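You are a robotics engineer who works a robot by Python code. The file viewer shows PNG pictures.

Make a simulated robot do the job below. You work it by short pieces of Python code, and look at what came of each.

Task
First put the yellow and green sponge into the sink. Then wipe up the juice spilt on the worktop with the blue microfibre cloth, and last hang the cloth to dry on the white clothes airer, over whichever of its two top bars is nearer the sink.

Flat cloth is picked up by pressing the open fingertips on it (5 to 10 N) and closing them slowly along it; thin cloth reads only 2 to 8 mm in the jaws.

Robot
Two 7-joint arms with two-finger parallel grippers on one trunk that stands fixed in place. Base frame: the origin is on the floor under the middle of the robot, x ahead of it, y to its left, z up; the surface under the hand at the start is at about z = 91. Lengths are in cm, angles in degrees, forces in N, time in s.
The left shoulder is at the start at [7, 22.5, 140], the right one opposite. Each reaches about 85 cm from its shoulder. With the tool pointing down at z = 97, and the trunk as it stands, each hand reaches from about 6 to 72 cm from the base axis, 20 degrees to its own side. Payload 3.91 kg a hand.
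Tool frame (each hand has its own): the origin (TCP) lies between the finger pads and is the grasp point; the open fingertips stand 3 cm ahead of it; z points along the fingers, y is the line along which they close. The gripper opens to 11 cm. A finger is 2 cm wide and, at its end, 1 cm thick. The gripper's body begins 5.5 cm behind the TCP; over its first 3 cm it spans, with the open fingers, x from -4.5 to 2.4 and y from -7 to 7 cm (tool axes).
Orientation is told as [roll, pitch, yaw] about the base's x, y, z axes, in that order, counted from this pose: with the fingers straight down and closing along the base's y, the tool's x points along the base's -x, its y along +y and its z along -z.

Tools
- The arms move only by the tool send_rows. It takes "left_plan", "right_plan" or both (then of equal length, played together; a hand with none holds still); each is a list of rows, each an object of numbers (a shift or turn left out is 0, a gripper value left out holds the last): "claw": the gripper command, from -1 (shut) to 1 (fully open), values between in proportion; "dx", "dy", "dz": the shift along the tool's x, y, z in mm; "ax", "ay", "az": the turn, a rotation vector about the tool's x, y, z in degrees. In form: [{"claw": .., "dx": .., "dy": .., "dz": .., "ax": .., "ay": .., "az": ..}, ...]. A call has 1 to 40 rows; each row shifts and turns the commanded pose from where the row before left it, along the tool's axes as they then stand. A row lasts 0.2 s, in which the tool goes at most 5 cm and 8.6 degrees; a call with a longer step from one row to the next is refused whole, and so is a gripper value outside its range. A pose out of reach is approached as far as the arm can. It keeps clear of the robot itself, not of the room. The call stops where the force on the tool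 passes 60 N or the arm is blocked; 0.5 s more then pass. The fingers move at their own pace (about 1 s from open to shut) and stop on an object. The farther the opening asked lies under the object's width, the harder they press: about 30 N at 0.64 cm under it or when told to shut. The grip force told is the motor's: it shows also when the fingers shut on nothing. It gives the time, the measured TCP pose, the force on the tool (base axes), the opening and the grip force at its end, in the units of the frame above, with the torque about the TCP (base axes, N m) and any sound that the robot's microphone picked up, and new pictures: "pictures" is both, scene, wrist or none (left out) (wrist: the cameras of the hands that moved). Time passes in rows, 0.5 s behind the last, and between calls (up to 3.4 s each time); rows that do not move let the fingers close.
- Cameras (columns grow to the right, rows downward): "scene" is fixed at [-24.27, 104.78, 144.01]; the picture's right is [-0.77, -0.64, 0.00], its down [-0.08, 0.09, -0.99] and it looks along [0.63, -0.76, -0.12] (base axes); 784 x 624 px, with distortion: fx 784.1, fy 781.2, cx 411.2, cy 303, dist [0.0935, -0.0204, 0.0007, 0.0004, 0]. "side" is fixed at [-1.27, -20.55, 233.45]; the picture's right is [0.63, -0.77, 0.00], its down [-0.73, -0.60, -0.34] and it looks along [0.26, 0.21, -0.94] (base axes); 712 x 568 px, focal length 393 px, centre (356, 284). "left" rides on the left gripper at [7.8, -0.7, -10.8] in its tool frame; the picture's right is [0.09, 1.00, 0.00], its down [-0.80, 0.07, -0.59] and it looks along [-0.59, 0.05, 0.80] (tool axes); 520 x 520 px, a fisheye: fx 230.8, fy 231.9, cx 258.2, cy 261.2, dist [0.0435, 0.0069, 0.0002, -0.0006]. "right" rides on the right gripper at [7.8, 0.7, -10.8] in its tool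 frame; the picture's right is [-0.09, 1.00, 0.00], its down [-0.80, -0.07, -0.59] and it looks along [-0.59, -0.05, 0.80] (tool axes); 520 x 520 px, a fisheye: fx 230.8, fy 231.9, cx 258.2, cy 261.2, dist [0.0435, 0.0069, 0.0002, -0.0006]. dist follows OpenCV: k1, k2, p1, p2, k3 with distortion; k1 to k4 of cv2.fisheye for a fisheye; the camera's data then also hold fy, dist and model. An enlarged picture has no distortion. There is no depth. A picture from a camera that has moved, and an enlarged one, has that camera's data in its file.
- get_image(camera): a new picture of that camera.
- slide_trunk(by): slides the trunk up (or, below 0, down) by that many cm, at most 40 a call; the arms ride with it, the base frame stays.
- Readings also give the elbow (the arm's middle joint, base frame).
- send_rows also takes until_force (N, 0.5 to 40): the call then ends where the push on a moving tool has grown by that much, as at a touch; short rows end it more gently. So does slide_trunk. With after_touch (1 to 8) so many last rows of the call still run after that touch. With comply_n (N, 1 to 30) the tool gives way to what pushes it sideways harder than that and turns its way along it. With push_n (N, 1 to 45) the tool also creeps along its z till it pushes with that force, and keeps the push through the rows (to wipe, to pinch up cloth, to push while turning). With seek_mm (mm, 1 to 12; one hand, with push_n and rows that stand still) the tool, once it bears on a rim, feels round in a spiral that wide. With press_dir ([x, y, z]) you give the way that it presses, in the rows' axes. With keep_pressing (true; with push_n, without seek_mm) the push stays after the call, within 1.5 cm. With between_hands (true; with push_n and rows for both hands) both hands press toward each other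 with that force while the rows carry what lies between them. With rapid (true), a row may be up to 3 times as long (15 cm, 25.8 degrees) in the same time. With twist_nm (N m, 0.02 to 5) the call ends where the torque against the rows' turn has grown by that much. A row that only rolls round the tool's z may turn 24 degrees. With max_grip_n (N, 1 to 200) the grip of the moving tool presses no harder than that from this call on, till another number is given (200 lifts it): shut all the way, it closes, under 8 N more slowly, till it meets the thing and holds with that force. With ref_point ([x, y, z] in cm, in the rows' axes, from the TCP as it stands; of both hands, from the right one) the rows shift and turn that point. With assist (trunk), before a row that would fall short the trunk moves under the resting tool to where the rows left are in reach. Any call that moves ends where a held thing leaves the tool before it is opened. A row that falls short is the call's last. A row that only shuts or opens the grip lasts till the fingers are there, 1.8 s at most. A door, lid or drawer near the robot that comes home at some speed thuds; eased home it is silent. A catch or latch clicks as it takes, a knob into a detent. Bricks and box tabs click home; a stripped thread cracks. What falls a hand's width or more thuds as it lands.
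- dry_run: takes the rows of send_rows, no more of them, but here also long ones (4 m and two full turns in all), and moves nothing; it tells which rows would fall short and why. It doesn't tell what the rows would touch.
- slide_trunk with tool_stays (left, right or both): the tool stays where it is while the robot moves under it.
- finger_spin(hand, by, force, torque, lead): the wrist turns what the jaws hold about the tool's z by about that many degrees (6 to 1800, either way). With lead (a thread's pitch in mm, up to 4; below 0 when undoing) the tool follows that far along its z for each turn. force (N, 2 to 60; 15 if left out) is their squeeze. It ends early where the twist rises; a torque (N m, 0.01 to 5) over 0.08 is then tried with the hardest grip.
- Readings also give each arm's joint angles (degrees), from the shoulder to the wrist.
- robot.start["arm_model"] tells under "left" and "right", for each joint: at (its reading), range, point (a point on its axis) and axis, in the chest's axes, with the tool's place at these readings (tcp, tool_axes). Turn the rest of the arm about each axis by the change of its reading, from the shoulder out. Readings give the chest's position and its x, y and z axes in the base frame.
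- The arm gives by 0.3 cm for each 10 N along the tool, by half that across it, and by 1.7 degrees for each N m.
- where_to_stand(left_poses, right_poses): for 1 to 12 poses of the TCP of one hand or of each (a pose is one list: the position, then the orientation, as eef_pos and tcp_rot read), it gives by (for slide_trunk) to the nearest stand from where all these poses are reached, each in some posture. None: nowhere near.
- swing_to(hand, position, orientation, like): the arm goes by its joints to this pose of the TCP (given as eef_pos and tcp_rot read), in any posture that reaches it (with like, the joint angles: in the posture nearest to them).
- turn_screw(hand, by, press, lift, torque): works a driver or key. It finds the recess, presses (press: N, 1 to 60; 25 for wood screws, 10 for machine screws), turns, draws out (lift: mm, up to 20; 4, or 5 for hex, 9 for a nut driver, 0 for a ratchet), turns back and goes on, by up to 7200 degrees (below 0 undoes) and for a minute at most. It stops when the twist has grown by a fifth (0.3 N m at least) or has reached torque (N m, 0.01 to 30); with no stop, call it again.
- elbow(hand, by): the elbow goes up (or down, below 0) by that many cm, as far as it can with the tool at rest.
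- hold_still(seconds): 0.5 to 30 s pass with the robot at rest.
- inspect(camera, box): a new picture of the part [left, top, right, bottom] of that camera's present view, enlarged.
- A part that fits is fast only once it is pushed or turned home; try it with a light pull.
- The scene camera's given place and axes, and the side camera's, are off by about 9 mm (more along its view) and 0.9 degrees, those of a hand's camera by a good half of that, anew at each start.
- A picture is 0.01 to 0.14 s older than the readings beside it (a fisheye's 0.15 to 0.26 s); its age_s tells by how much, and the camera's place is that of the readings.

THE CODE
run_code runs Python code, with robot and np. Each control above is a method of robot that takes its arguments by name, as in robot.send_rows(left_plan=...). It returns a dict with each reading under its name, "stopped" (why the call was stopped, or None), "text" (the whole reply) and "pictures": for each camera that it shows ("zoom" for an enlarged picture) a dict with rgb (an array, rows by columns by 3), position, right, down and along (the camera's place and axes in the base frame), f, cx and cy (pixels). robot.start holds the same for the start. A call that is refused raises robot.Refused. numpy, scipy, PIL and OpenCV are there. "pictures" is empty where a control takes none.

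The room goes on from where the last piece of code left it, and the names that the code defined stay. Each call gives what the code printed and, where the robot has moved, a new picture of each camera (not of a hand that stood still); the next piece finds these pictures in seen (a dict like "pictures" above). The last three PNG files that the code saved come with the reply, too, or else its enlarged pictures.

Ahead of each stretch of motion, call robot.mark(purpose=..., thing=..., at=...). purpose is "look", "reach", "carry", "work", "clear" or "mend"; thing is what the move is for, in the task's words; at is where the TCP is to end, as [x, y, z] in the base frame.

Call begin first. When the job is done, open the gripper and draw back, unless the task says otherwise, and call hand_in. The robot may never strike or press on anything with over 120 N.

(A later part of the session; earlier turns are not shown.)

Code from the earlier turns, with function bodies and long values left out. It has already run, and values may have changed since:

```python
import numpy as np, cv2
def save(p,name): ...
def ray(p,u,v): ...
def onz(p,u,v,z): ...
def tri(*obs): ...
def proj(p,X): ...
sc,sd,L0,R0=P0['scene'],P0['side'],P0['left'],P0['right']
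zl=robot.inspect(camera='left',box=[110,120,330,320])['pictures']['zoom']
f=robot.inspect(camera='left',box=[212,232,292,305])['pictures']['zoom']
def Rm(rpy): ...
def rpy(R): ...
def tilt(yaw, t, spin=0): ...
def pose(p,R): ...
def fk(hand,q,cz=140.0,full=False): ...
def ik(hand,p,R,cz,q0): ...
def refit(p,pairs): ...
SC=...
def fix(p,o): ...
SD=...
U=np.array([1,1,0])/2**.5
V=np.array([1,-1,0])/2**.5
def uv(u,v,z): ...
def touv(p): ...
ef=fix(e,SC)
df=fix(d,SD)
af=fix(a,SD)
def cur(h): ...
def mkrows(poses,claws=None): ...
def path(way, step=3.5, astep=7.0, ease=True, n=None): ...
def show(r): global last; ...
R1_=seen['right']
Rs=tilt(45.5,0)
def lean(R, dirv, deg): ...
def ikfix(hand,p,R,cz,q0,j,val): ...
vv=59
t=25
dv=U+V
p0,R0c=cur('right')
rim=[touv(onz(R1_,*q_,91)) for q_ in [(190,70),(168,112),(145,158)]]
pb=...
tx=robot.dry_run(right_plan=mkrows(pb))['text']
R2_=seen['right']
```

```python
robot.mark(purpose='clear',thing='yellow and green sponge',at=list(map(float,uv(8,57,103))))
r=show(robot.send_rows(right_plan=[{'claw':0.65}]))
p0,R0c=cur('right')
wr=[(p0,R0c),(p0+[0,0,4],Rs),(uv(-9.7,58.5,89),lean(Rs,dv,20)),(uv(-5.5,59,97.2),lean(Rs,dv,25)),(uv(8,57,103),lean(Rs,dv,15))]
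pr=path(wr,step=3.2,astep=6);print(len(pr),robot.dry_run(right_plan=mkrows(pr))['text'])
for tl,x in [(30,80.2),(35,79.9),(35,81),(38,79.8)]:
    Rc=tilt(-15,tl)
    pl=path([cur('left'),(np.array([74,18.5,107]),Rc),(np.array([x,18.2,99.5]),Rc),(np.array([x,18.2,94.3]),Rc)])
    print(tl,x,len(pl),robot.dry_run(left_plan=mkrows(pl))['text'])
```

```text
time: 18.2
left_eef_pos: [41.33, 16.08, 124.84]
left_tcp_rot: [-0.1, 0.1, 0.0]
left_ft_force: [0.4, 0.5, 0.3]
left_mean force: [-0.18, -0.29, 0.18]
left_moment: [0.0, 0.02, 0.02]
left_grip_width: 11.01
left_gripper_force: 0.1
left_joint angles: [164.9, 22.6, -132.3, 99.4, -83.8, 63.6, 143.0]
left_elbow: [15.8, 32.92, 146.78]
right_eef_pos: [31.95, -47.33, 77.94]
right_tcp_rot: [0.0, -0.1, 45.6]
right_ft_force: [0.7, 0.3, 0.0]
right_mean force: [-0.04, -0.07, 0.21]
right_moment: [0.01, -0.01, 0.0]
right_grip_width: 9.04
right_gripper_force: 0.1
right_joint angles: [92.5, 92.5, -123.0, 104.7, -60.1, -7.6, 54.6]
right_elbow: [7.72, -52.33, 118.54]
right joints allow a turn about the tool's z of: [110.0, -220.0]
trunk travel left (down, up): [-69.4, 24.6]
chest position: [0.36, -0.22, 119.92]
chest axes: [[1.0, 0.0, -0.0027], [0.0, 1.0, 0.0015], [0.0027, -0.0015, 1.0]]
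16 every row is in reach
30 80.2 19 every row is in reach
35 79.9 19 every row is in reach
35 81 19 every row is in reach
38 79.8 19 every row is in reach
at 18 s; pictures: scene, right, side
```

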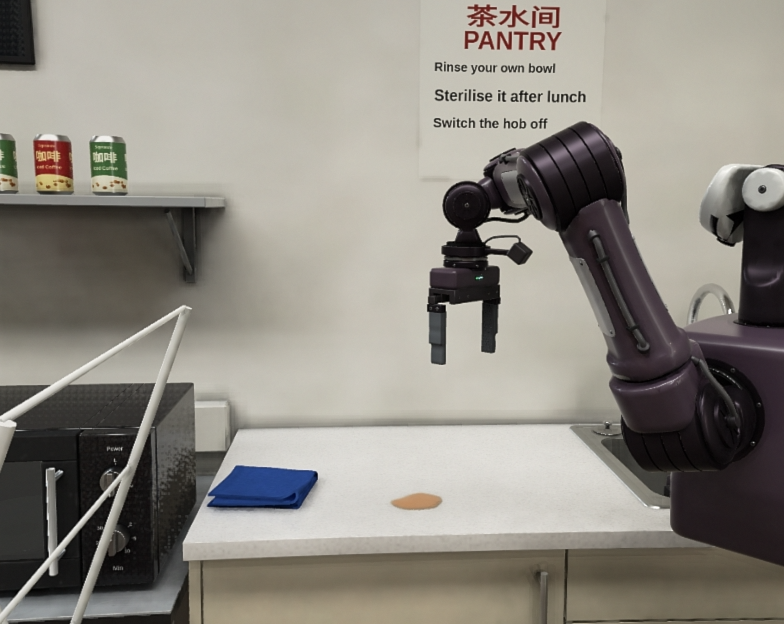

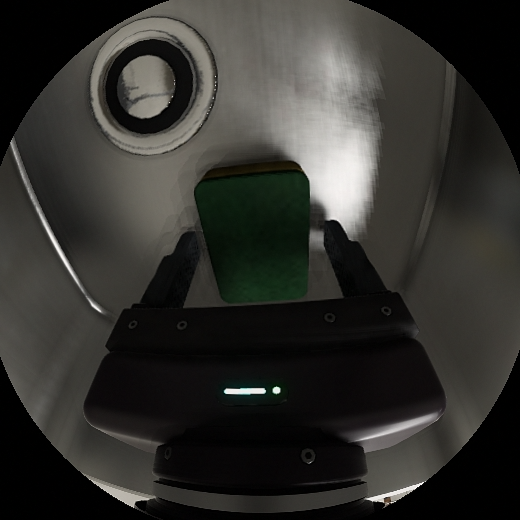

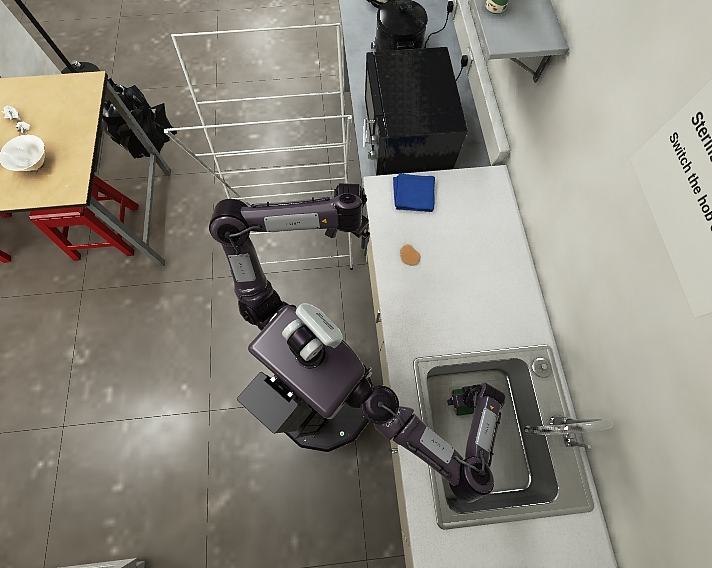

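```python
r=show(robot.send_rows(right_plan=mkrows(pr)))
assert r['stopped'] is None
Rc=tilt(-15,32);pc=np.array([80.0,18.2,99.8])
robot.mark(purpose='reach',thing='blue microfibre cloth',at=[80.0,18.2,95.0])
pl=path([cur('left'),(np.array([74,18.2,107]),Rc),(pc,Rc)])
cl=[None]+list(np.linspace(1,0.15,len(pl)-4))+[0.15]*3
r=show(robot.send_rows(left_plan=mkrows(pl,cl)))
```

```text
time: 23.8
left_eef_pos: [41.31, 16.08, 124.85]
left_tcp_rot: [0.0, 0.1, 0.0]
left_ft_force: [0.8, 0.5, 0.1]
left_moment: [0.01, 0.01, 0.01]
left_grip_width: 11.01
left_gripper_force: 0.1
left_joint angles: [164.9, 22.6, -132.1, 99.3, -84.1, 63.6, 143.0]
left_elbow: [15.52, 32.71, 146.64]
right_eef_pos: [45.76, -34.61, 103.01]
right_tcp_rot: [-11.1, -10.2, 46.4]
right_ft_force: [-0.3, 0.2, 0.2]
right_moment: [0.02, -0.04, 0.0]
right_grip_width: 9.04
right_gripper_force: 0.0
right_joint angles: [-15.4, 125.4, 14.4, 119.6, -57.4, 15.6, 92.9]
right_elbow: [13.61, -46.82, 136.44]
right joints allow a turn about the tool's z of: [80.0, -270.0]
trunk travel left (down, up): [-69.4, 24.6]
chest position: [0.4, -0.06, 119.93]
chest axes: [[1.0, 0.0, -0.0031], [0.0, 1.0, 0.001], [0.0031, -0.001, 1.0]]
time: 27.5
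left_eef_pos: [80.46, 18.02, 99.83]
left_tcp_rot: [0.1, -31.8, -15.2]
left_ft_force: [-0.1, -1.0, 0.0]
left_moment: [0.0, 0.02, 0.03]
left_grip_width: 6.32
left_gripper_force: 0.0
left_joint angles: [99.3, 7.2, -128.3, 27.5, -43.5, 28.3, 115.6]
left_elbow: [36.75, 24.68, 123.45]
right_eef_pos: [45.75, -34.63, 103.01]
right_tcp_rot: [-11.2, -10.3, 46.3]
right_ft_force: [1.0, 0.3, 0.3]
right_moment: [0.0, 0.01, 0.04]
right_grip_width: 9.04
right_gripper_force: 0.0
right_joint angles: [-14.9, 125.0, 14.0, 120.1, -57.4, 15.3, 92.8]
right_elbow: [13.34, -46.53, 136.58]
left joints allow a turn about the tool's z of: [300.0, -70.0]
trunk travel left (down, up): [-69.4, 24.6]
chest position: [0.48, -0.14, 120.12]
chest axes: [[1.0, 0.0, -0.0045], [0.0, 1.0, 0.001], [0.0045, -0.001, 1.0]]
at 28 s; pictures: scene, right, left, side
```

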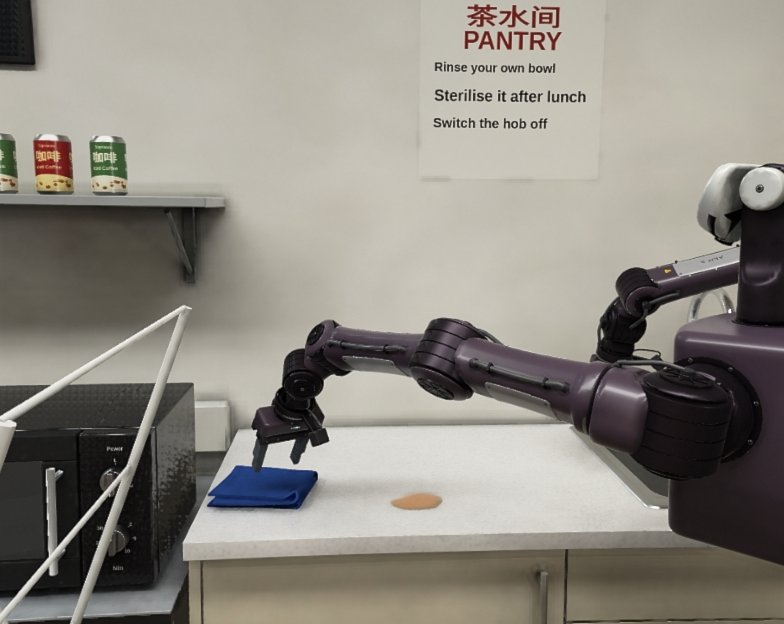

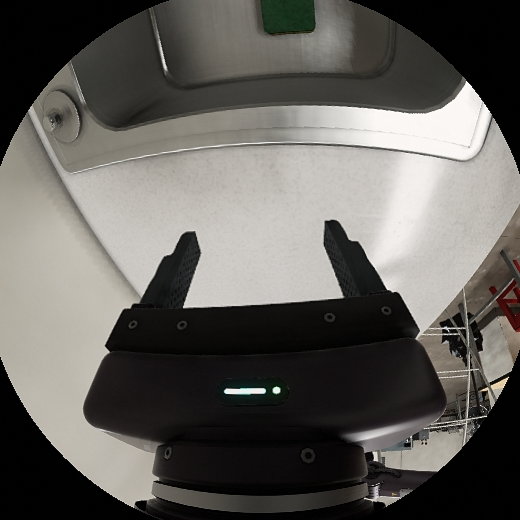

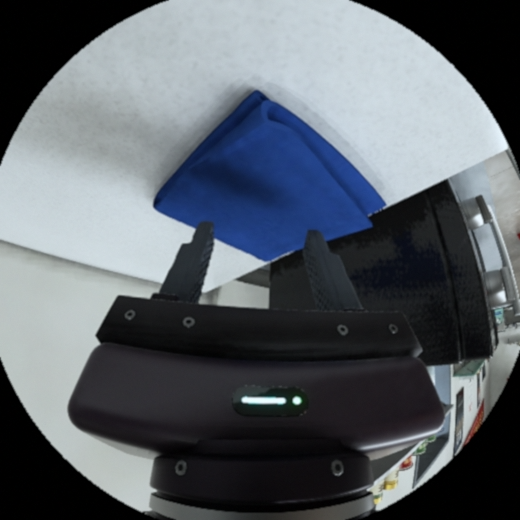

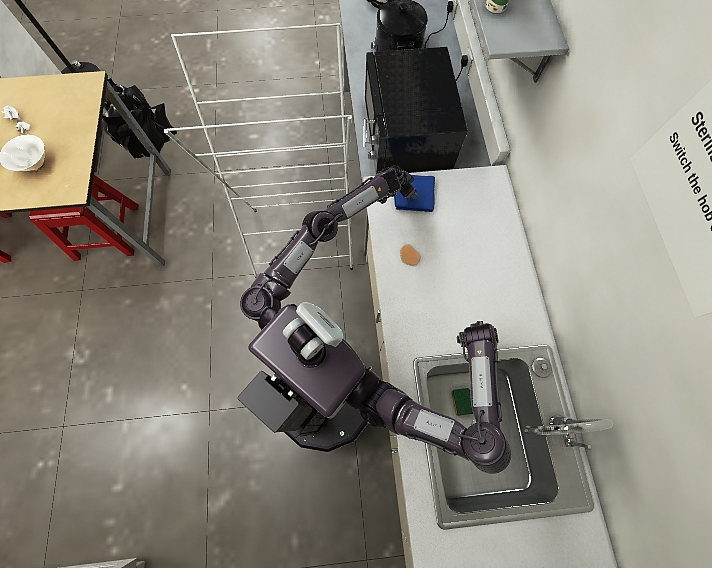

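```python
L2_=robot.get_image(camera='left')['pictures']['left']
def overlay(p,pts,name,scale=2,col=(255,0,0)):
    im=cv2.resize(p['rgb'],None,fx=scale,fy=scale,interpolation=cv2.INTER_CUBIC).copy()
    for X in pts:
        q=proj(p,X)*scale;cv2.circle(im,(int(q[0]),int(q[1])),3,col,-1)
    save(im,name)
pp,RR=cur('left')
tips=[]
for s in(-1,1):
  for yy in(3.16,4.16):
    for xx in (1,-1):
      X=pp+RR@np.array([xx,s*yy,3.]);X[2]=93.2;tips.append(X)
print(np.array(tips))
overlay(L2_,tips,'o1.png');overlay(df,tips,'o2.png',1)
for nm,q,z in [('near bottom',(257,90),91.8),('near top',(268,102),94.3),('centre',(154,206),92.8),('free top',(372,226),93.5),('far',(265,261),93.5)]: print(nm,onz(L2_,*q,z))
print(tri((L2_,257,90),(f,298,117),(ef,598,458)),tri((L2_,372,226),(f,437,343),(ef,50,368)),tri((L2_,268,102),(f,311,135),(ef,577,352)))
```

```text
[[80.34 14.78 93.2 ]
 [81.98 14.34 93.2 ]
 [80.08 13.82 93.2 ]
 [81.72 13.37 93.2 ]
 [81.99 20.88 93.2 ]
 [83.63 20.44 93.2 ]
 [82.25 21.85 93.2 ]
 [83.89 21.4  93.2 ]]
near bottom [74.61 18.73 91.8 ]
near top [74.13 19.49 94.3 ]
centre [83.06  6.92 92.8 ]
free top [87.88 27.62 93.5 ]
far [96.08 15.64 93.5 ]
(array([74.23, 18.86, 92.06]), [0.24, 0.2, 0.15]) (array([87.36, 27.71, 93.84]), [0.27, 0.28, 0.1]) (array([73.42, 19.69, 95.39]), [0.11, 0.4, 0.35])
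at 28 s; pictures: o1.png, o2.png
```

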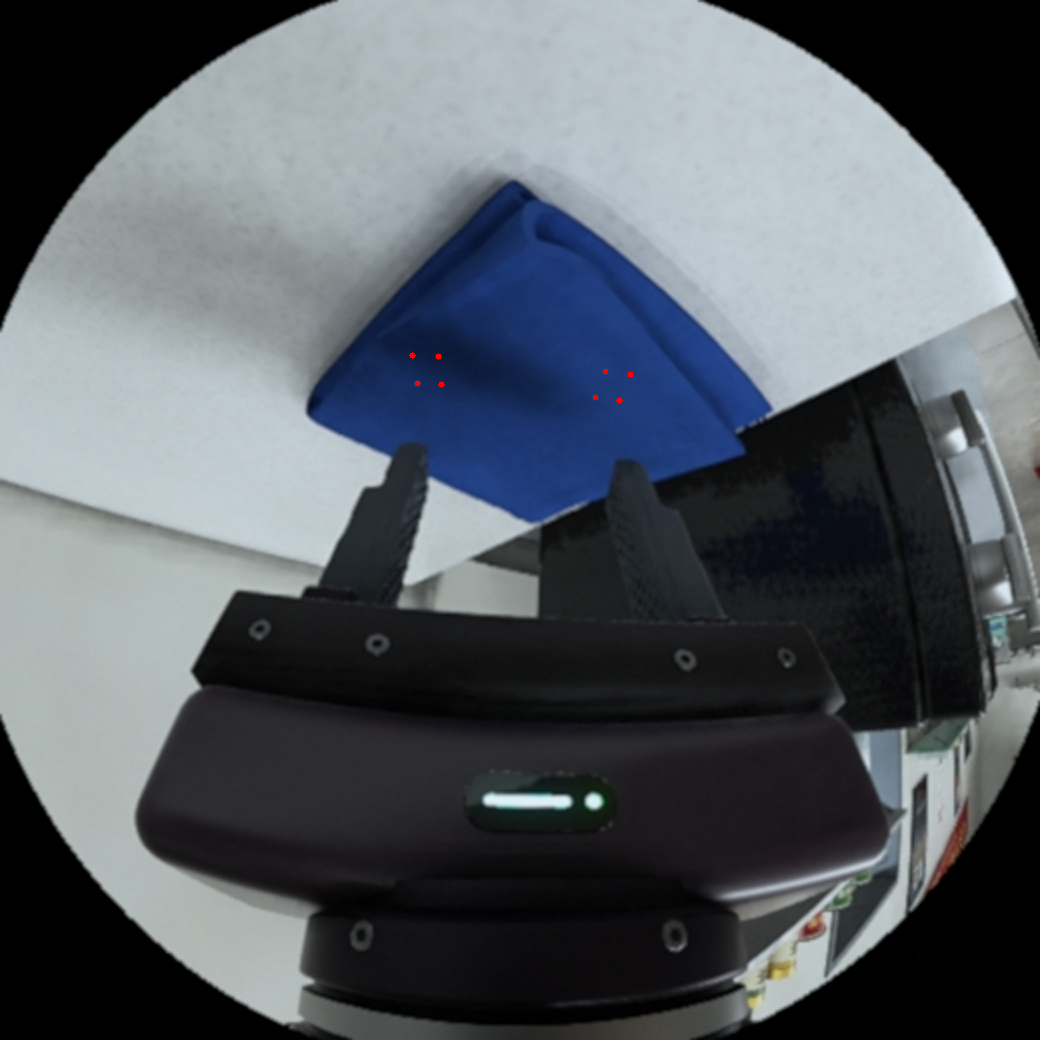

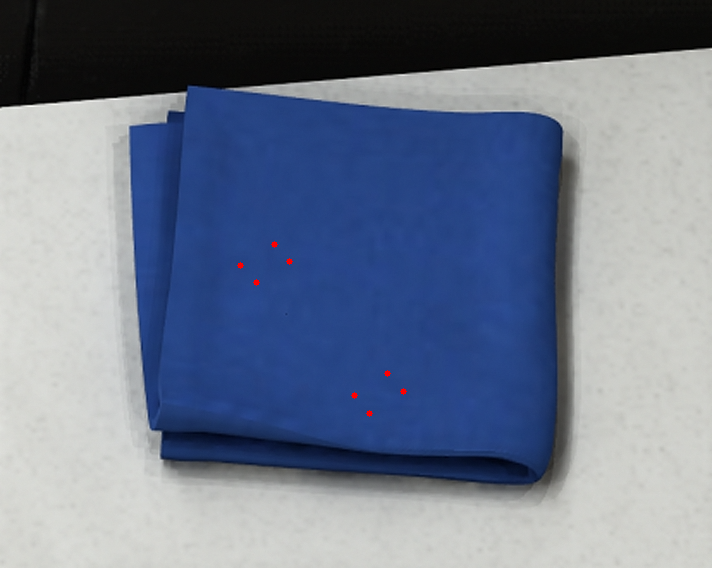

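```python
pp,RR=cur('left')
poses=[(pp,RR)]+[(pp+np.array(o),RR) for o in [(-.35,.3,-1.2),(-.7,.6,-2.4),(-.7,.6,-3.0),(-.7,.6,-3.5),(-.7,.6,-4),(-.7,.6,-4.4),(-.7,.6,-4.8),(-.7,.6,-5.2),(-.7,.6,-5.6),(-.7,.6,-6.0)]]
r=show(robot.send_rows(left_plan=mkrows(poses),until_force=4))
```

```text
time: 30.5
left_eef_pos: [79.48, 18.69, 95.41]
left_tcp_rot: [0.2, -31.9, -15.2]
left_ft_force: [-0.7, 0.9, 3.9]
left_moment: [0.01, 0.0, 0.02]
left_grip_width: 6.32
left_gripper_force: 0.1
left_joint angles: [96.0, 10.8, -125.0, 32.5, -41.2, 22.0, 114.7]
left_elbow: [36.44, 26.29, 121.87]
right_eef_pos: [45.77, -34.65, 103.01]
right_tcp_rot: [-11.2, -10.3, 46.3]
right_ft_force: [0.5, -0.2, -0.1]
right_moment: [-0.01, -0.04, 0.01]
right_grip_width: 9.04
right_gripper_force: 0.1
right_joint angles: [-15.1, 125.1, 14.1, 119.9, -57.3, 15.3, 92.8]
right_elbow: [13.63, -46.6, 136.61]
left joints allow a turn about the tool's z of: [300.0, -110.0]
trunk travel left (down, up): [-69.6, 24.4]
chest position: [0.43, -0.13, 120.12]
chest axes: [[1.0, 0.0, -0.0041], [0.0, 1.0, 0.001], [0.0041, -0.001, 1.0]]
stopped in row 9 (left hand): the force on the tool changed by as much as was asked; the commanded pose now lies on the row's line, as far along as the tool got
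at 30 s; pictures: scene, left, side
```

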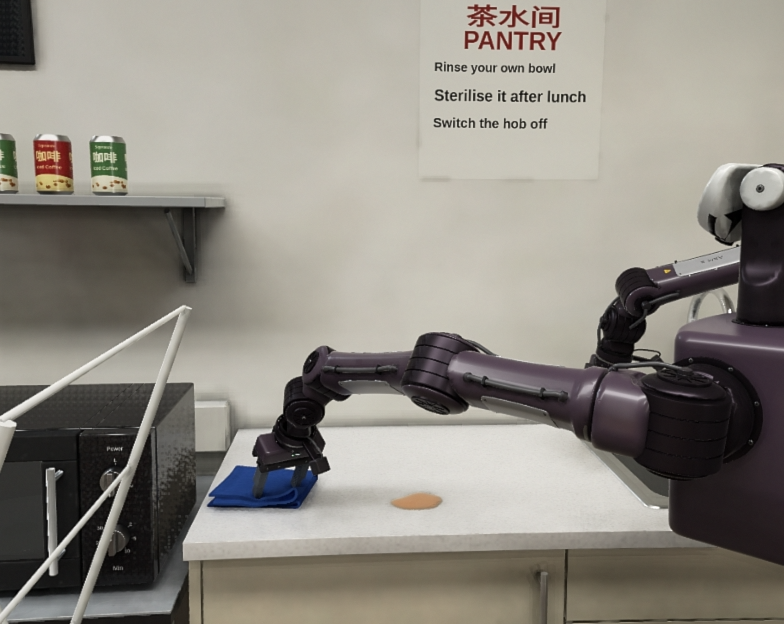

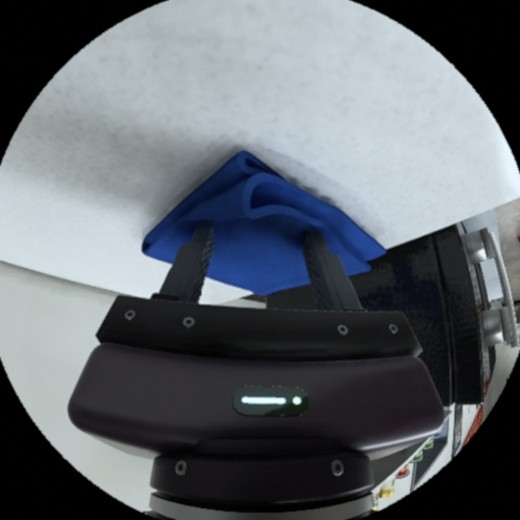

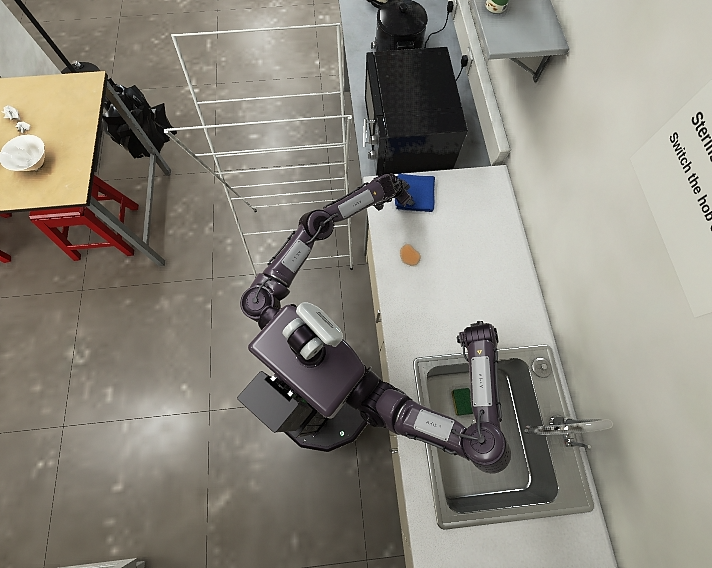

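```python
pp,RR=cur('left');pd=[float(x) for x in RR.T@np.array([0,0,-1.])]
rows=[{'claw':0.15}]*2+[{'claw':float(c)} for c in np.linspace(0.05,-1,13)]+[{'claw':-1}]*2
r=show(robot.send_rows(left_plan=rows,push_n=6,press_dir=pd,max_grip_n=200))
z=robot.inspect(camera='scene',box=[195,425,345,535])
z=robot.inspect(camera='left',box=[140,110,390,330])
```

```text
time: 34.8
left_eef_pos: [79.44, 18.59, 95.08]
left_tcp_rot: [0.0, -32.3, -14.8]
left_ft_force: [-0.7, 0.1, 5.1]
left_mean force: [-0.12, 0.08, 5.37]
left_moment: [-0.01, -0.03, -0.02]
left_grip_width: 1.43
left_gripper_force: 27.0
left_joint angles: [95.6, 11.0, -124.1, 32.7, -41.1, 20.8, 114.5]
left_elbow: [36.64, 26.7, 121.54]
right_eef_pos: [45.72, -34.66, 103.02]
right_tcp_rot: [-11.2, -10.3, 46.3]
right_ft_force: [-0.6, -1.4, 1.0]
right_mean force: [-0.04, -0.03, 0.04]
right_moment: [-0.03, 0.0, 0.01]
right_grip_width: 9.04
right_gripper_force: 0.0
right_joint angles: [-15.2, 125.1, 14.1, 119.9, -57.3, 15.3, 92.8]
right_elbow: [13.63, -46.6, 136.61]
left joints allow a turn about the tool's z of: [300.0, -110.0]
trunk travel left (down, up): [-69.6, 24.4]
chest position: [0.44, -0.11, 120.04]
chest axes: [[1.0, 0.0, -0.0035], [0.0, 1.0, 0.0013], [0.0035, -0.0013, 1.0]]
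at 35 s; pictures: scene, left, side, 138_zoom.png, 139_zoom.png
```

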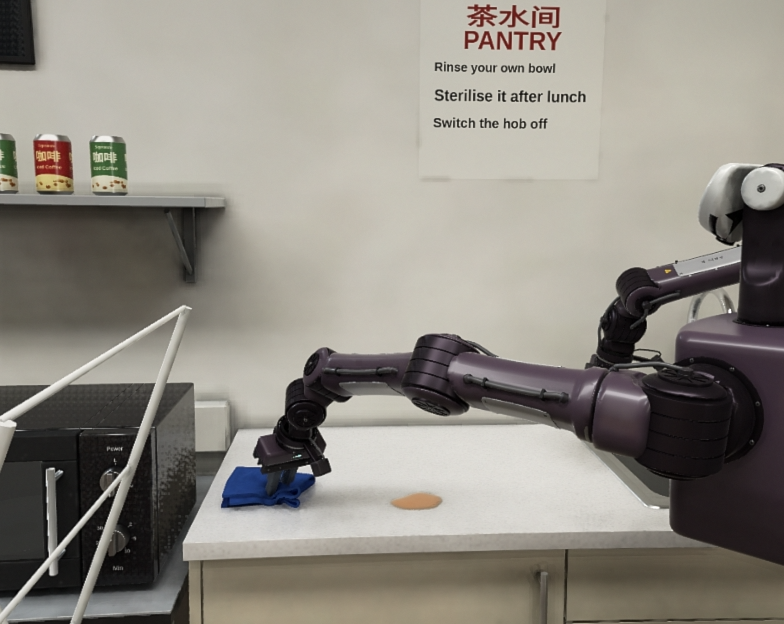

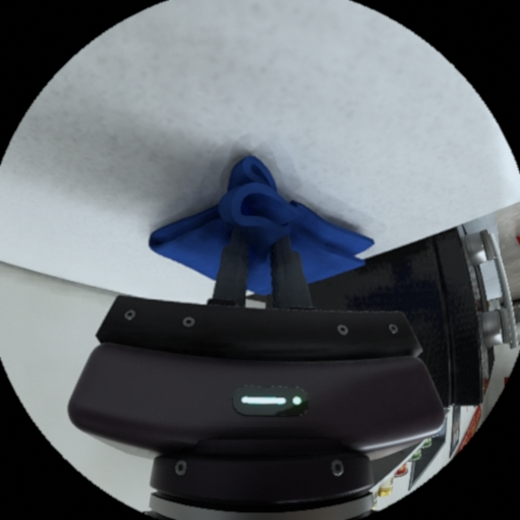

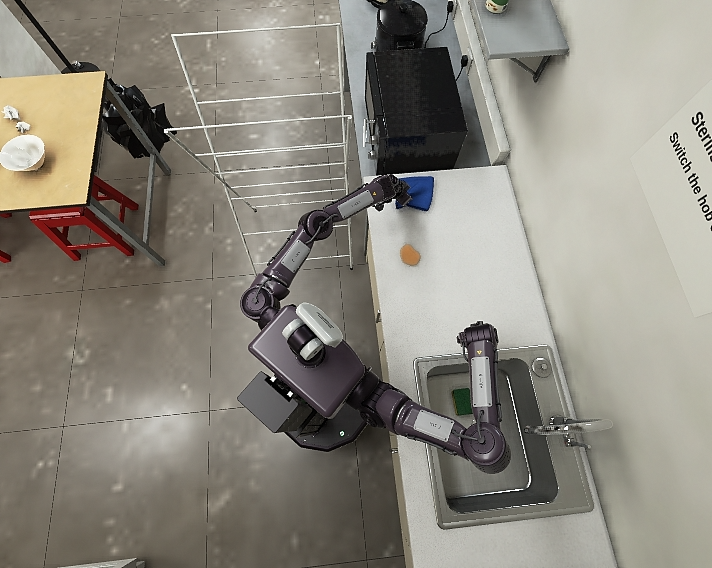

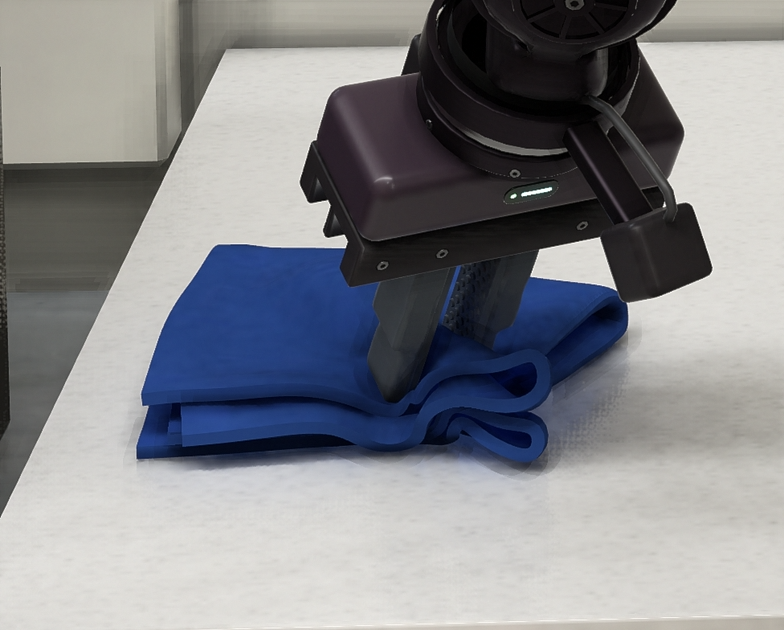

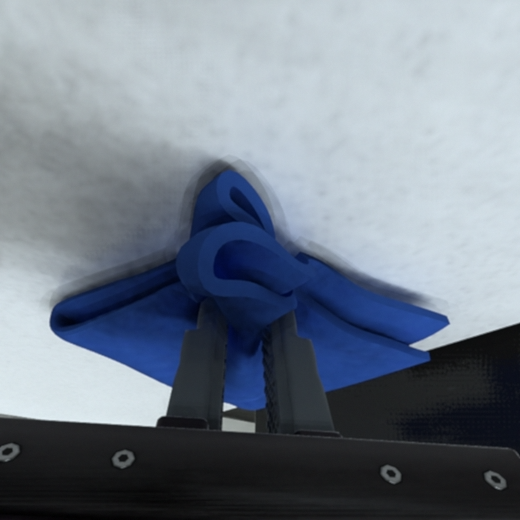

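```python
pp,RR=cur('left')
tipoff=RR@np.array([1,0,3.]);print(tipoff)
spill=np.array([61.5,2.7,0]);zc=95.1
def tcp_at(x,y,z=zc): return np.array([x-tipoff[0],y-tipoff[1],z])
p1=tcp_at(67.2,8.0,96.2)
robot.mark(purpose='carry',thing='blue microfibre cloth',at=list(map(float,p1)))
pl=path([(pp,RR),(pp+[-1.5,-1.0,2.0],RR),((pp+p1)/2+[0,0,1.8],RR),(p1,RR)],step=2.2)
r=show(robot.send_rows(left_plan=mkrows(pl)))
z=robot.inspect(camera='scene',box=[280,420,460,540])
z=robot.inspect(camera='left',box=[140,90,390,330])
```

```text
[ 0.73 -0.19 -3.07]
time: 38.1
left_eef_pos: [66.44, 8.45, 95.93]
left_tcp_rot: [0.2, -32.1, -15.0]
left_ft_force: [0.7, -0.9, 1.1]
left_moment: [-0.02, 0.0, 0.0]
left_grip_width: 1.38
left_gripper_force: 26.9
left_joint angles: [105.4, 23.9, -116.1, 81.6, -49.1, -5.8, 134.6]
left_elbow: [34.19, 33.04, 126.54]
right_eef_pos: [45.78, -34.66, 103.0]
right_tcp_rot: [-11.2, -10.3, 46.3]
right_ft_force: [-0.2, -0.3, 0.8]
right_moment: [-0.05, 0.03, -0.04]
right_grip_width: 9.04
right_gripper_force: 0.0
right_joint angles: [-14.9, 125.1, 14.1, 119.9, -57.5, 15.5, 92.8]
right_elbow: [13.6, -46.53, 136.27]
left joints allow a turn about the tool's z of: [320.0, -220.0]
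trunk travel left (down, up): [-69.5, 24.5]
chest position: [0.54, -0.19, 119.95]
chest axes: [[1.0, 0.0, -0.0042], [0.0, 1.0, 0.0011], [0.0042, -0.0011, 1.0]]
at 38 s; pictures: scene, left, side, 142_zoom.png, 143_zoom.png
```

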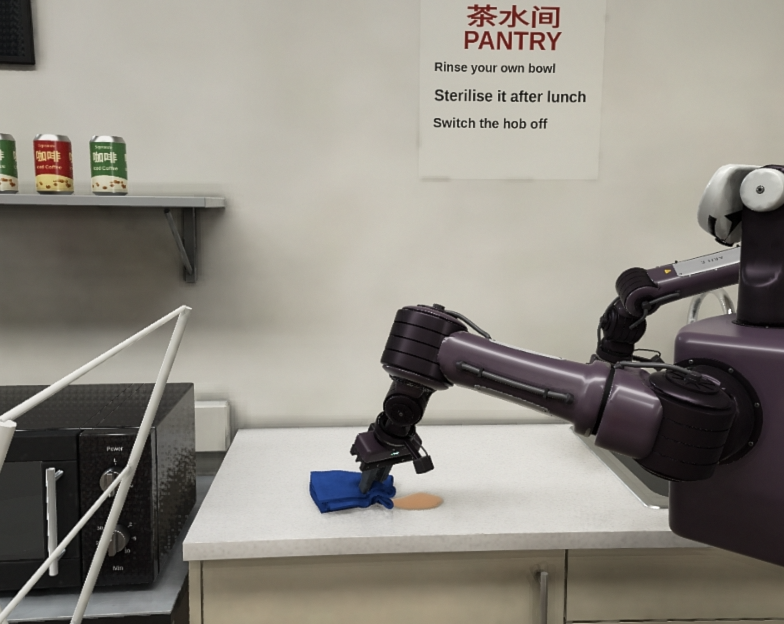

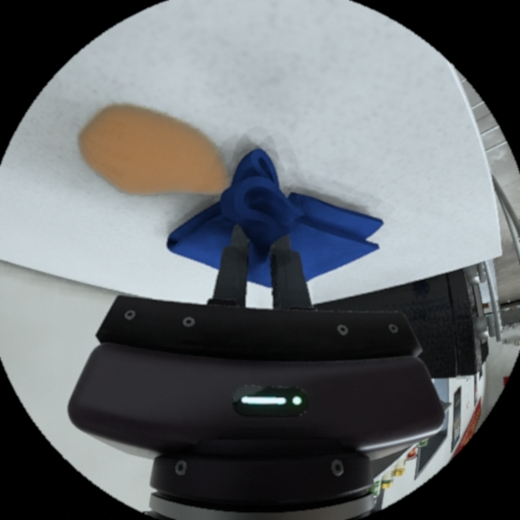

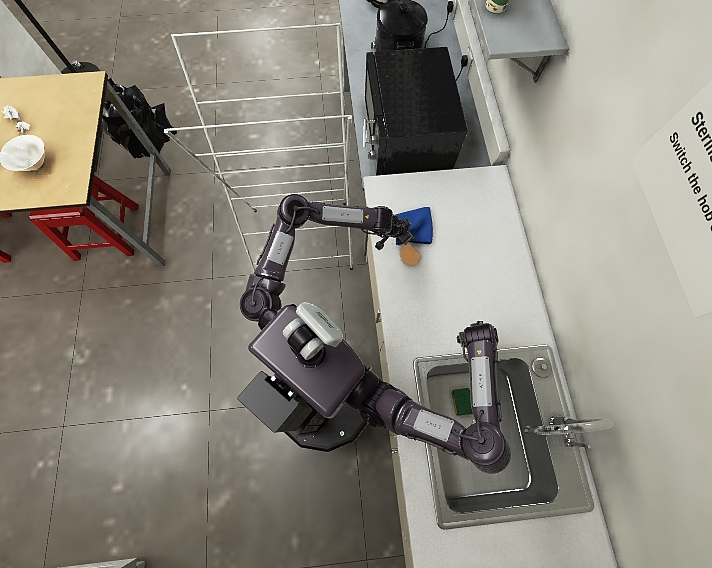

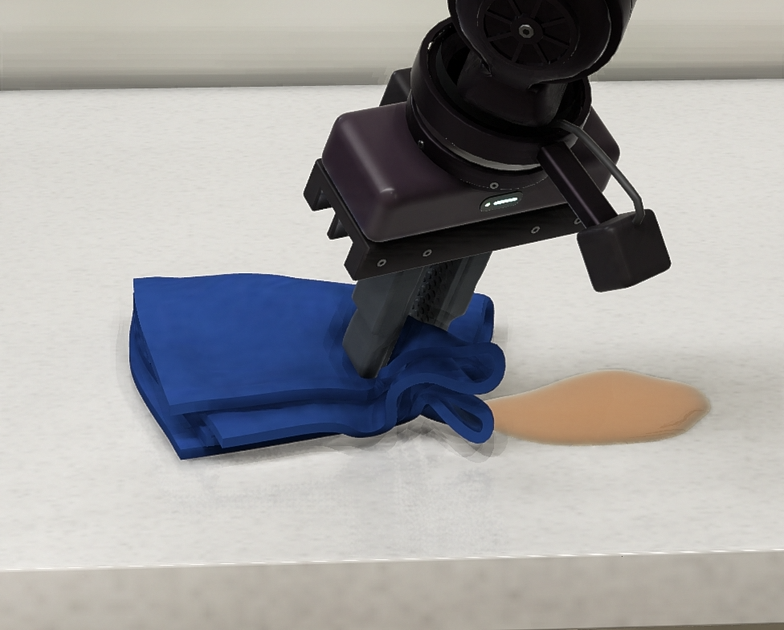

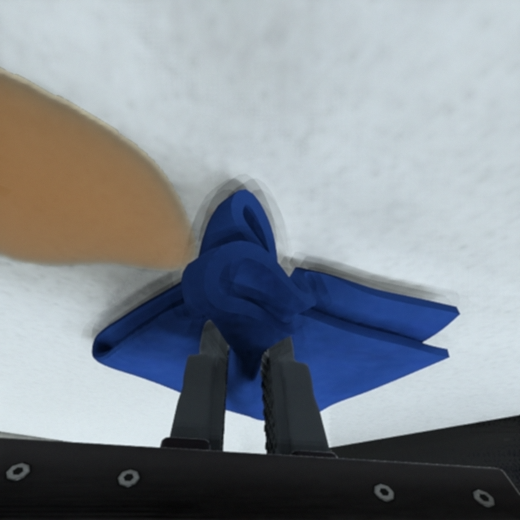

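```python
def juice(p,roi=None):
    im=p['rgb'].astype(int);m=(im[...,0]-im[...,2]>35)&(im[...,0]>im[...,1]+15)
    cs,_=cv2.findContours(m.astype(np.uint8),cv2.RETR_EXTERNAL,cv2.CHAIN_APPROX_NONE)
    out=[]
    for c_ in cs:
        if cv2.contourArea(c_)<8: continue
        P=np.array([onz(p,*x[0],91.05)[:2] for x in c_[::max(1,len(c_)//24)]])
        if np.linalg.norm(P.mean(0)-[61,2])<25: out.append(P)
    return out
J=juice(seen['left'])[0];print(J.round(1).tolist(),J.mean(0))
print([ (x.min(0),x.max(0)) for x in juice(R1_)],[ (x.min(0),x.max(0)) for x in juice(zl)])
Juv=np.c_[J@U[:2],J@V[:2]];print(Juv.min(0),Juv.max(0))
```

```text
[[35.9, 3.1], [36.1, 3.3], [36.1, 3.3], [36.2, 3.4], [36.4, 3.5], [36.4, 3.4], [36.6, 3.4], [36.6, 3.3], [36.6, 3.2], [36.5, 3.1], [36.3, 3.0], [36.2, 3.0], [36.0, 2.9], [36.0, 3.0], [36.0, 3.1]] [36.25  3.19]
[(array([57.71, -1.83]), array([64.81,  6.71]))] [(array([57.76, -1.67]), array([65.05,  6.73]))]
[27.51 23.14] [28.24 23.62]
at 38 s; pictures: none, as the robot has not moved
```

```python
J=max(juice(R1_),key=len);Juv=np.c_[J@U[:2],J@V[:2]];print(Juv.min(0),Juv.max(0))
vc=(Juv[:,1].min()+Juv[:,1].max())/2
pp,RR=cur('left');pd=[float(x) for x in RR.T@np.array([0,0,-1.])]
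c0=touv(pp+tipoff);print(c0)
N=36;poses=[(pp,RR),(pp+[0,0,-0.5],RR),(pp+[0,0,-0.7],RR),(pp+[0,0,-0.7],RR)]
for i in range(1,N+1):
    s=i/N;u_=c0[0]+(39.0-c0[0])*s;v_=c0[1]+(vc-c0[1])*min(1,s*6)+4.3*np.sin(2*np.pi*3*s)
    X=uv(u_,v_,0);poses.append((tcp_at(X[0],X[1],pp[2]-0.7),RR))
rows=mkrows(poses);print(len(rows),robot.dry_run(left_plan=rows)['text'])
robot.mark(purpose='work',thing='juice spilt on the worktop',at=list(map(float,poses[-1][0])))
r=show(robot.send_rows(left_plan=rows,push_n=6,press_dir=pd))
z=robot.inspect(camera='scene',box=[340,420,520,540])
z=robot.inspect(camera='side',box=[370,215,470,305])
```

```text
[40.85 38.15] [49.85 45.65]
[53.34 41.66 92.86]
39 every row is in reach
time: 46.4
left_eef_pos: [56.18, -1.88, 95.2]
left_tcp_rot: [0.2, -32.3, -15.0]
left_ft_force: [-0.6, 0.9, 5.7]
left_moment: [0.05, -0.05, 0.0]
left_grip_width: 1.37
left_gripper_force: 26.1
left_joint angles: [98.1, 17.1, -102.4, 94.5, -64.1, -21.8, 150.4]
left_elbow: [35.96, 29.52, 123.33]
right_eef_pos: [45.78, -34.59, 102.95]
right_tcp_rot: [-11.2, -10.3, 46.3]
right_ft_force: [-0.2, 0.1, 0.4]
right_moment: [-0.01, 0.02, 0.02]
right_grip_width: 9.04
right_gripper_force: 0.1
right_joint angles: [-15.2, 125.3, 14.2, 119.7, -57.4, 15.5, 92.8]
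right_elbow: [13.78, -46.77, 136.57]
left joints allow a turn about the tool's z of: [350.0, -30.0]
trunk travel left (down, up): [-69.5, 24.5]
chest position: [0.38, -0.15, 119.9]
chest axes: [[1.0, 0.0, -0.0033], [0.0, 1.0, 0.0015], [0.0033, -0.0015, 1.0]]
at 46 s; pictures: scene, left, side, 147_zoom.png, 148_zoom.png
```

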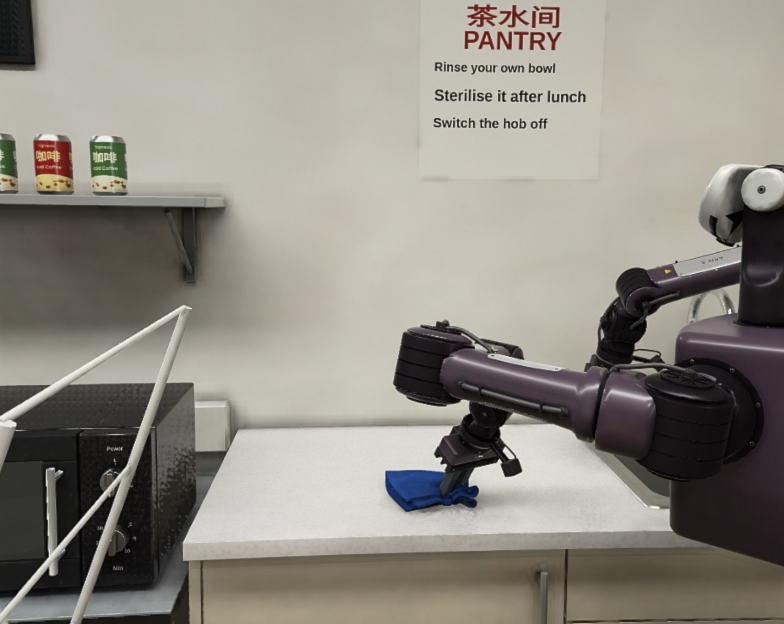

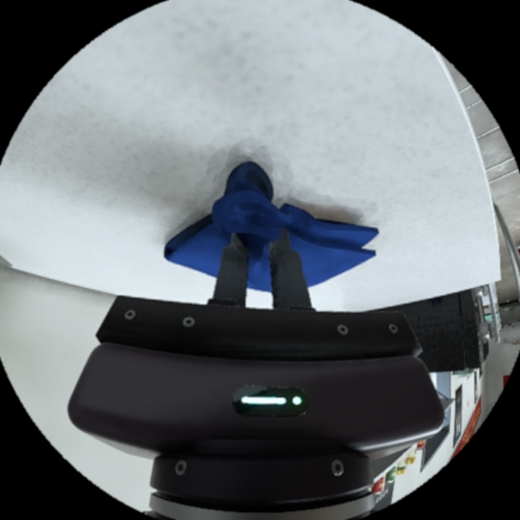

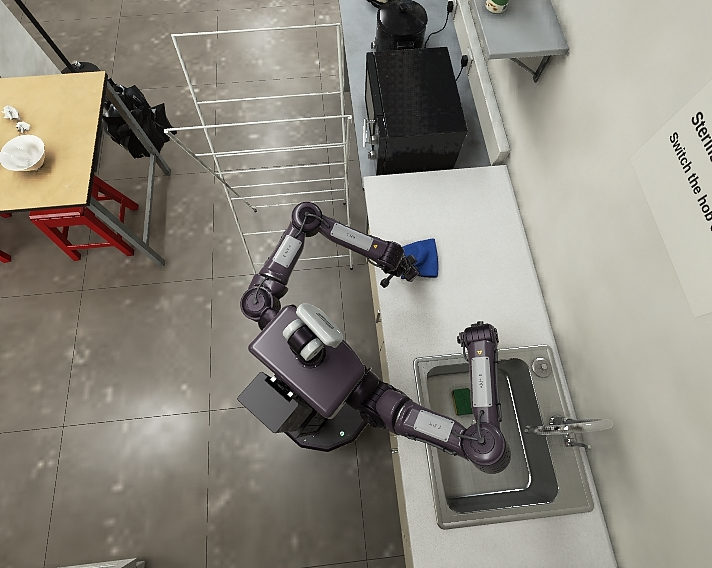

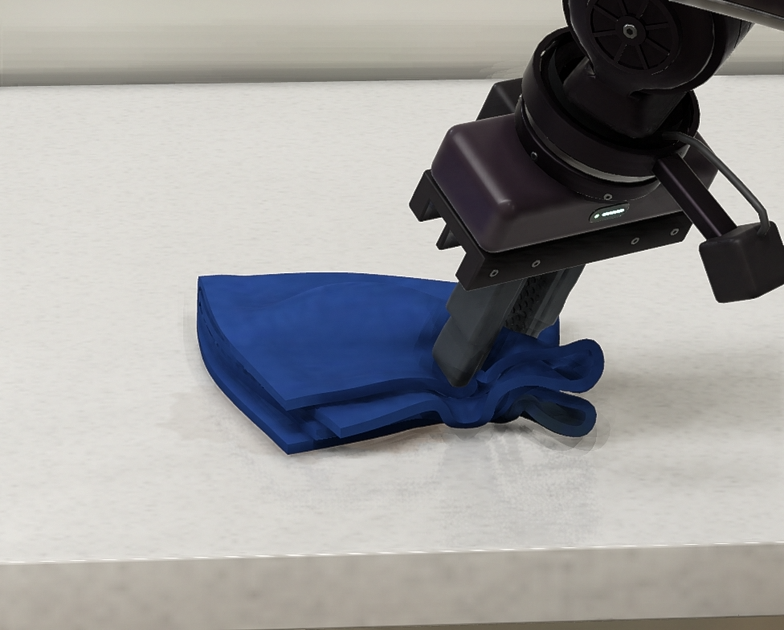

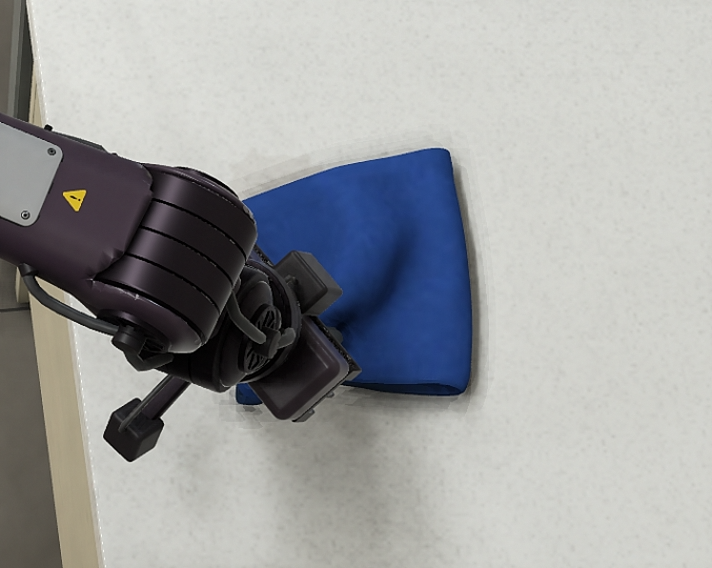

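```python
pp,RR=cur('left')
p2=pp-U*11.5
pl=path([(pp,RR),(p2,RR)],step=1.5)
rows=mkrows(pl);print(robot.dry_run(left_plan=rows)['text'])
robot.mark(purpose='work',thing='juice spilt on the worktop',at=list(map(float,p2)))
r=show(robot.send_rows(left_plan=rows,push_n=6,press_dir=pd))
w1=robot.inspect(camera='scene',box=[360,440,540,545])['pictures']['zoom']
w2=robot.inspect(camera='side',box=[370,215,470,305])['pictures']['zoom']
```

```text
every row is in reach
time: 48.7
left_eef_pos: [48.18, -9.84, 95.2]
left_tcp_rot: [0.4, -32.3, -14.9]
left_ft_force: [2.0, 2.1, 6.1]
left_moment: [0.06, -0.14, 0.04]
left_grip_width: 1.37
left_gripper_force: 26.4
left_joint angles: [96.6, 2.8, -98.6, 97.0, -74.8, -26.6, 168.2]
left_elbow: [36.9, 22.05, 123.16]
right_eef_pos: [45.79, -34.54, 102.98]
right_tcp_rot: [-11.2, -10.3, 46.3]
right_ft_force: [-0.8, -0.6, 0.1]
right_moment: [0.01, 0.0, -0.03]
right_grip_width: 9.04
right_gripper_force: 0.0
right_joint angles: [-15.2, 125.3, 14.3, 119.8, -57.4, 15.5, 92.9]
right_elbow: [13.78, -46.77, 136.57]
left joints allow a turn about the tool's z of: [220.0, -10.0]
trunk travel left (down, up): [-69.5, 24.5]
chest position: [0.4, -0.15, 119.9]
chest axes: [[1.0, 0.0, -0.0034], [0.0, 1.0, 0.0015], [0.0034, -0.0015, 1.0]]
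at 49 s; pictures: scene, left, side, 152_zoom.png, 153_zoom.png
```

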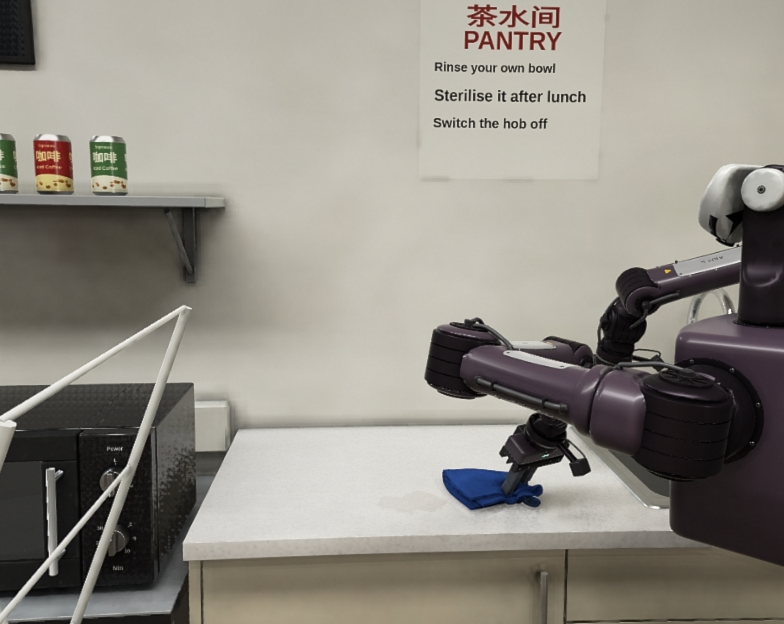

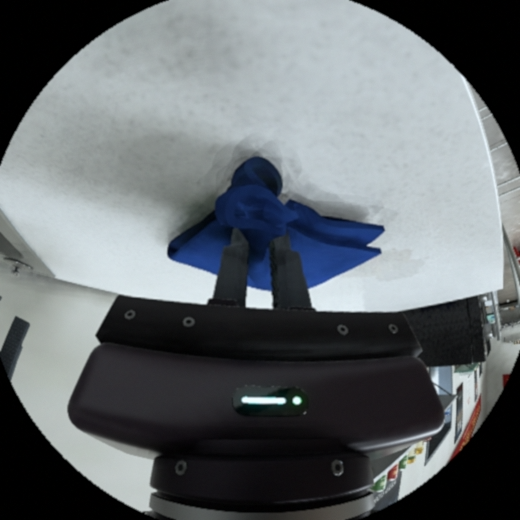

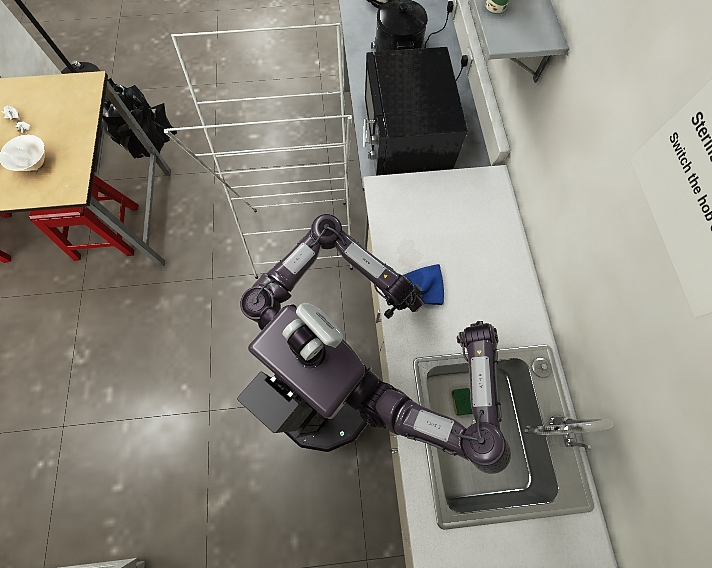

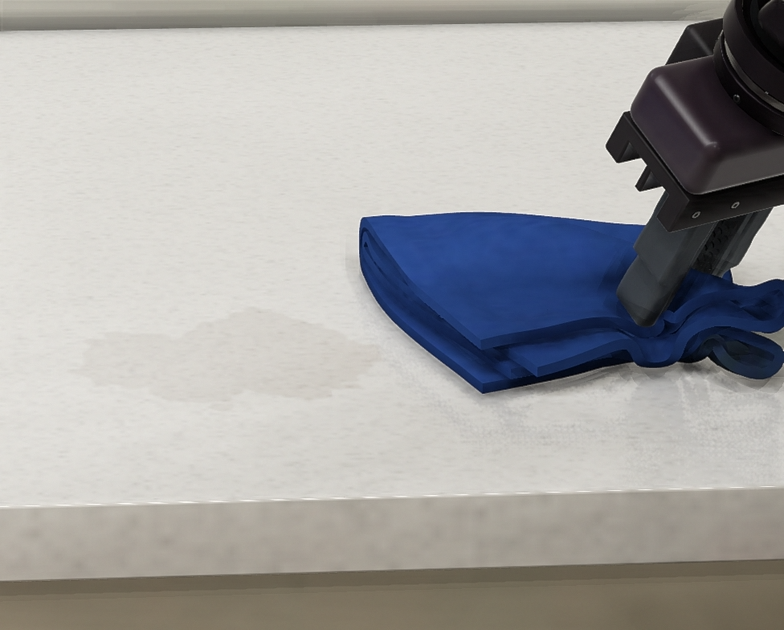

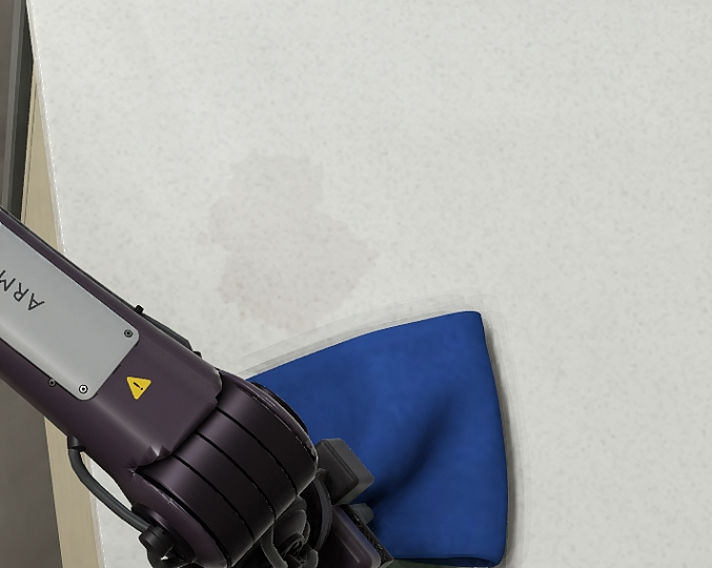

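```python
w2f=fix(w2,SD);w1f=fix(w1,SC)
for q in [(250,157),(310,157),(325,205),(376,245),(345,298),(295,333),(230,300),(200,240),(215,200)]: print(touv(onz(w2f,*q,91)))
print([touv(onz(w1f,*q,91)) for q in [(82,355),(250,308),(385,352),(210,403)]])
def enh(p,name,lo=190,hi=230):
    im=cv2.GaussianBlur(p['rgb'].astype(np.float32),(0,0),2.5)
    save(np.clip((im-lo)/(hi-lo)*255,0,255).astype(np.uint8),name)
print(w2['rgb'][230:290,260:320].mean((0,1)),w2['rgb'][170:230,400:460].mean((0,1)),w2['rgb'][170:200,250:300].mean((0,1)))
enh(w2,'e1.png',185,225);enh(w1,'e2.png',195,240)
```

```text
[52.32 39.76 91.  ]
[51.96 43.56 91.  ]
[48.55 44.02 91.  ]
[45.51 46.8  91.  ]
[42.13 44.32 91.  ]
[40.1  40.89 91.  ]
[42.68 37.17 91.  ]
[46.9  35.85 91.  ]
[49.55 37.15 91.  ]
[array([51.9 , 43.77, 91.  ]), array([44.53, 48.58, 91.  ]), array([39.42, 43.18, 91.  ]), array([47.04, 38.33, 91.  ])]
[205.61 204.82 198.7 ] [211.63 212.47 207.15] [209.06 208.97 203.34]
at 49 s; pictures: e1.png, e2.png
```

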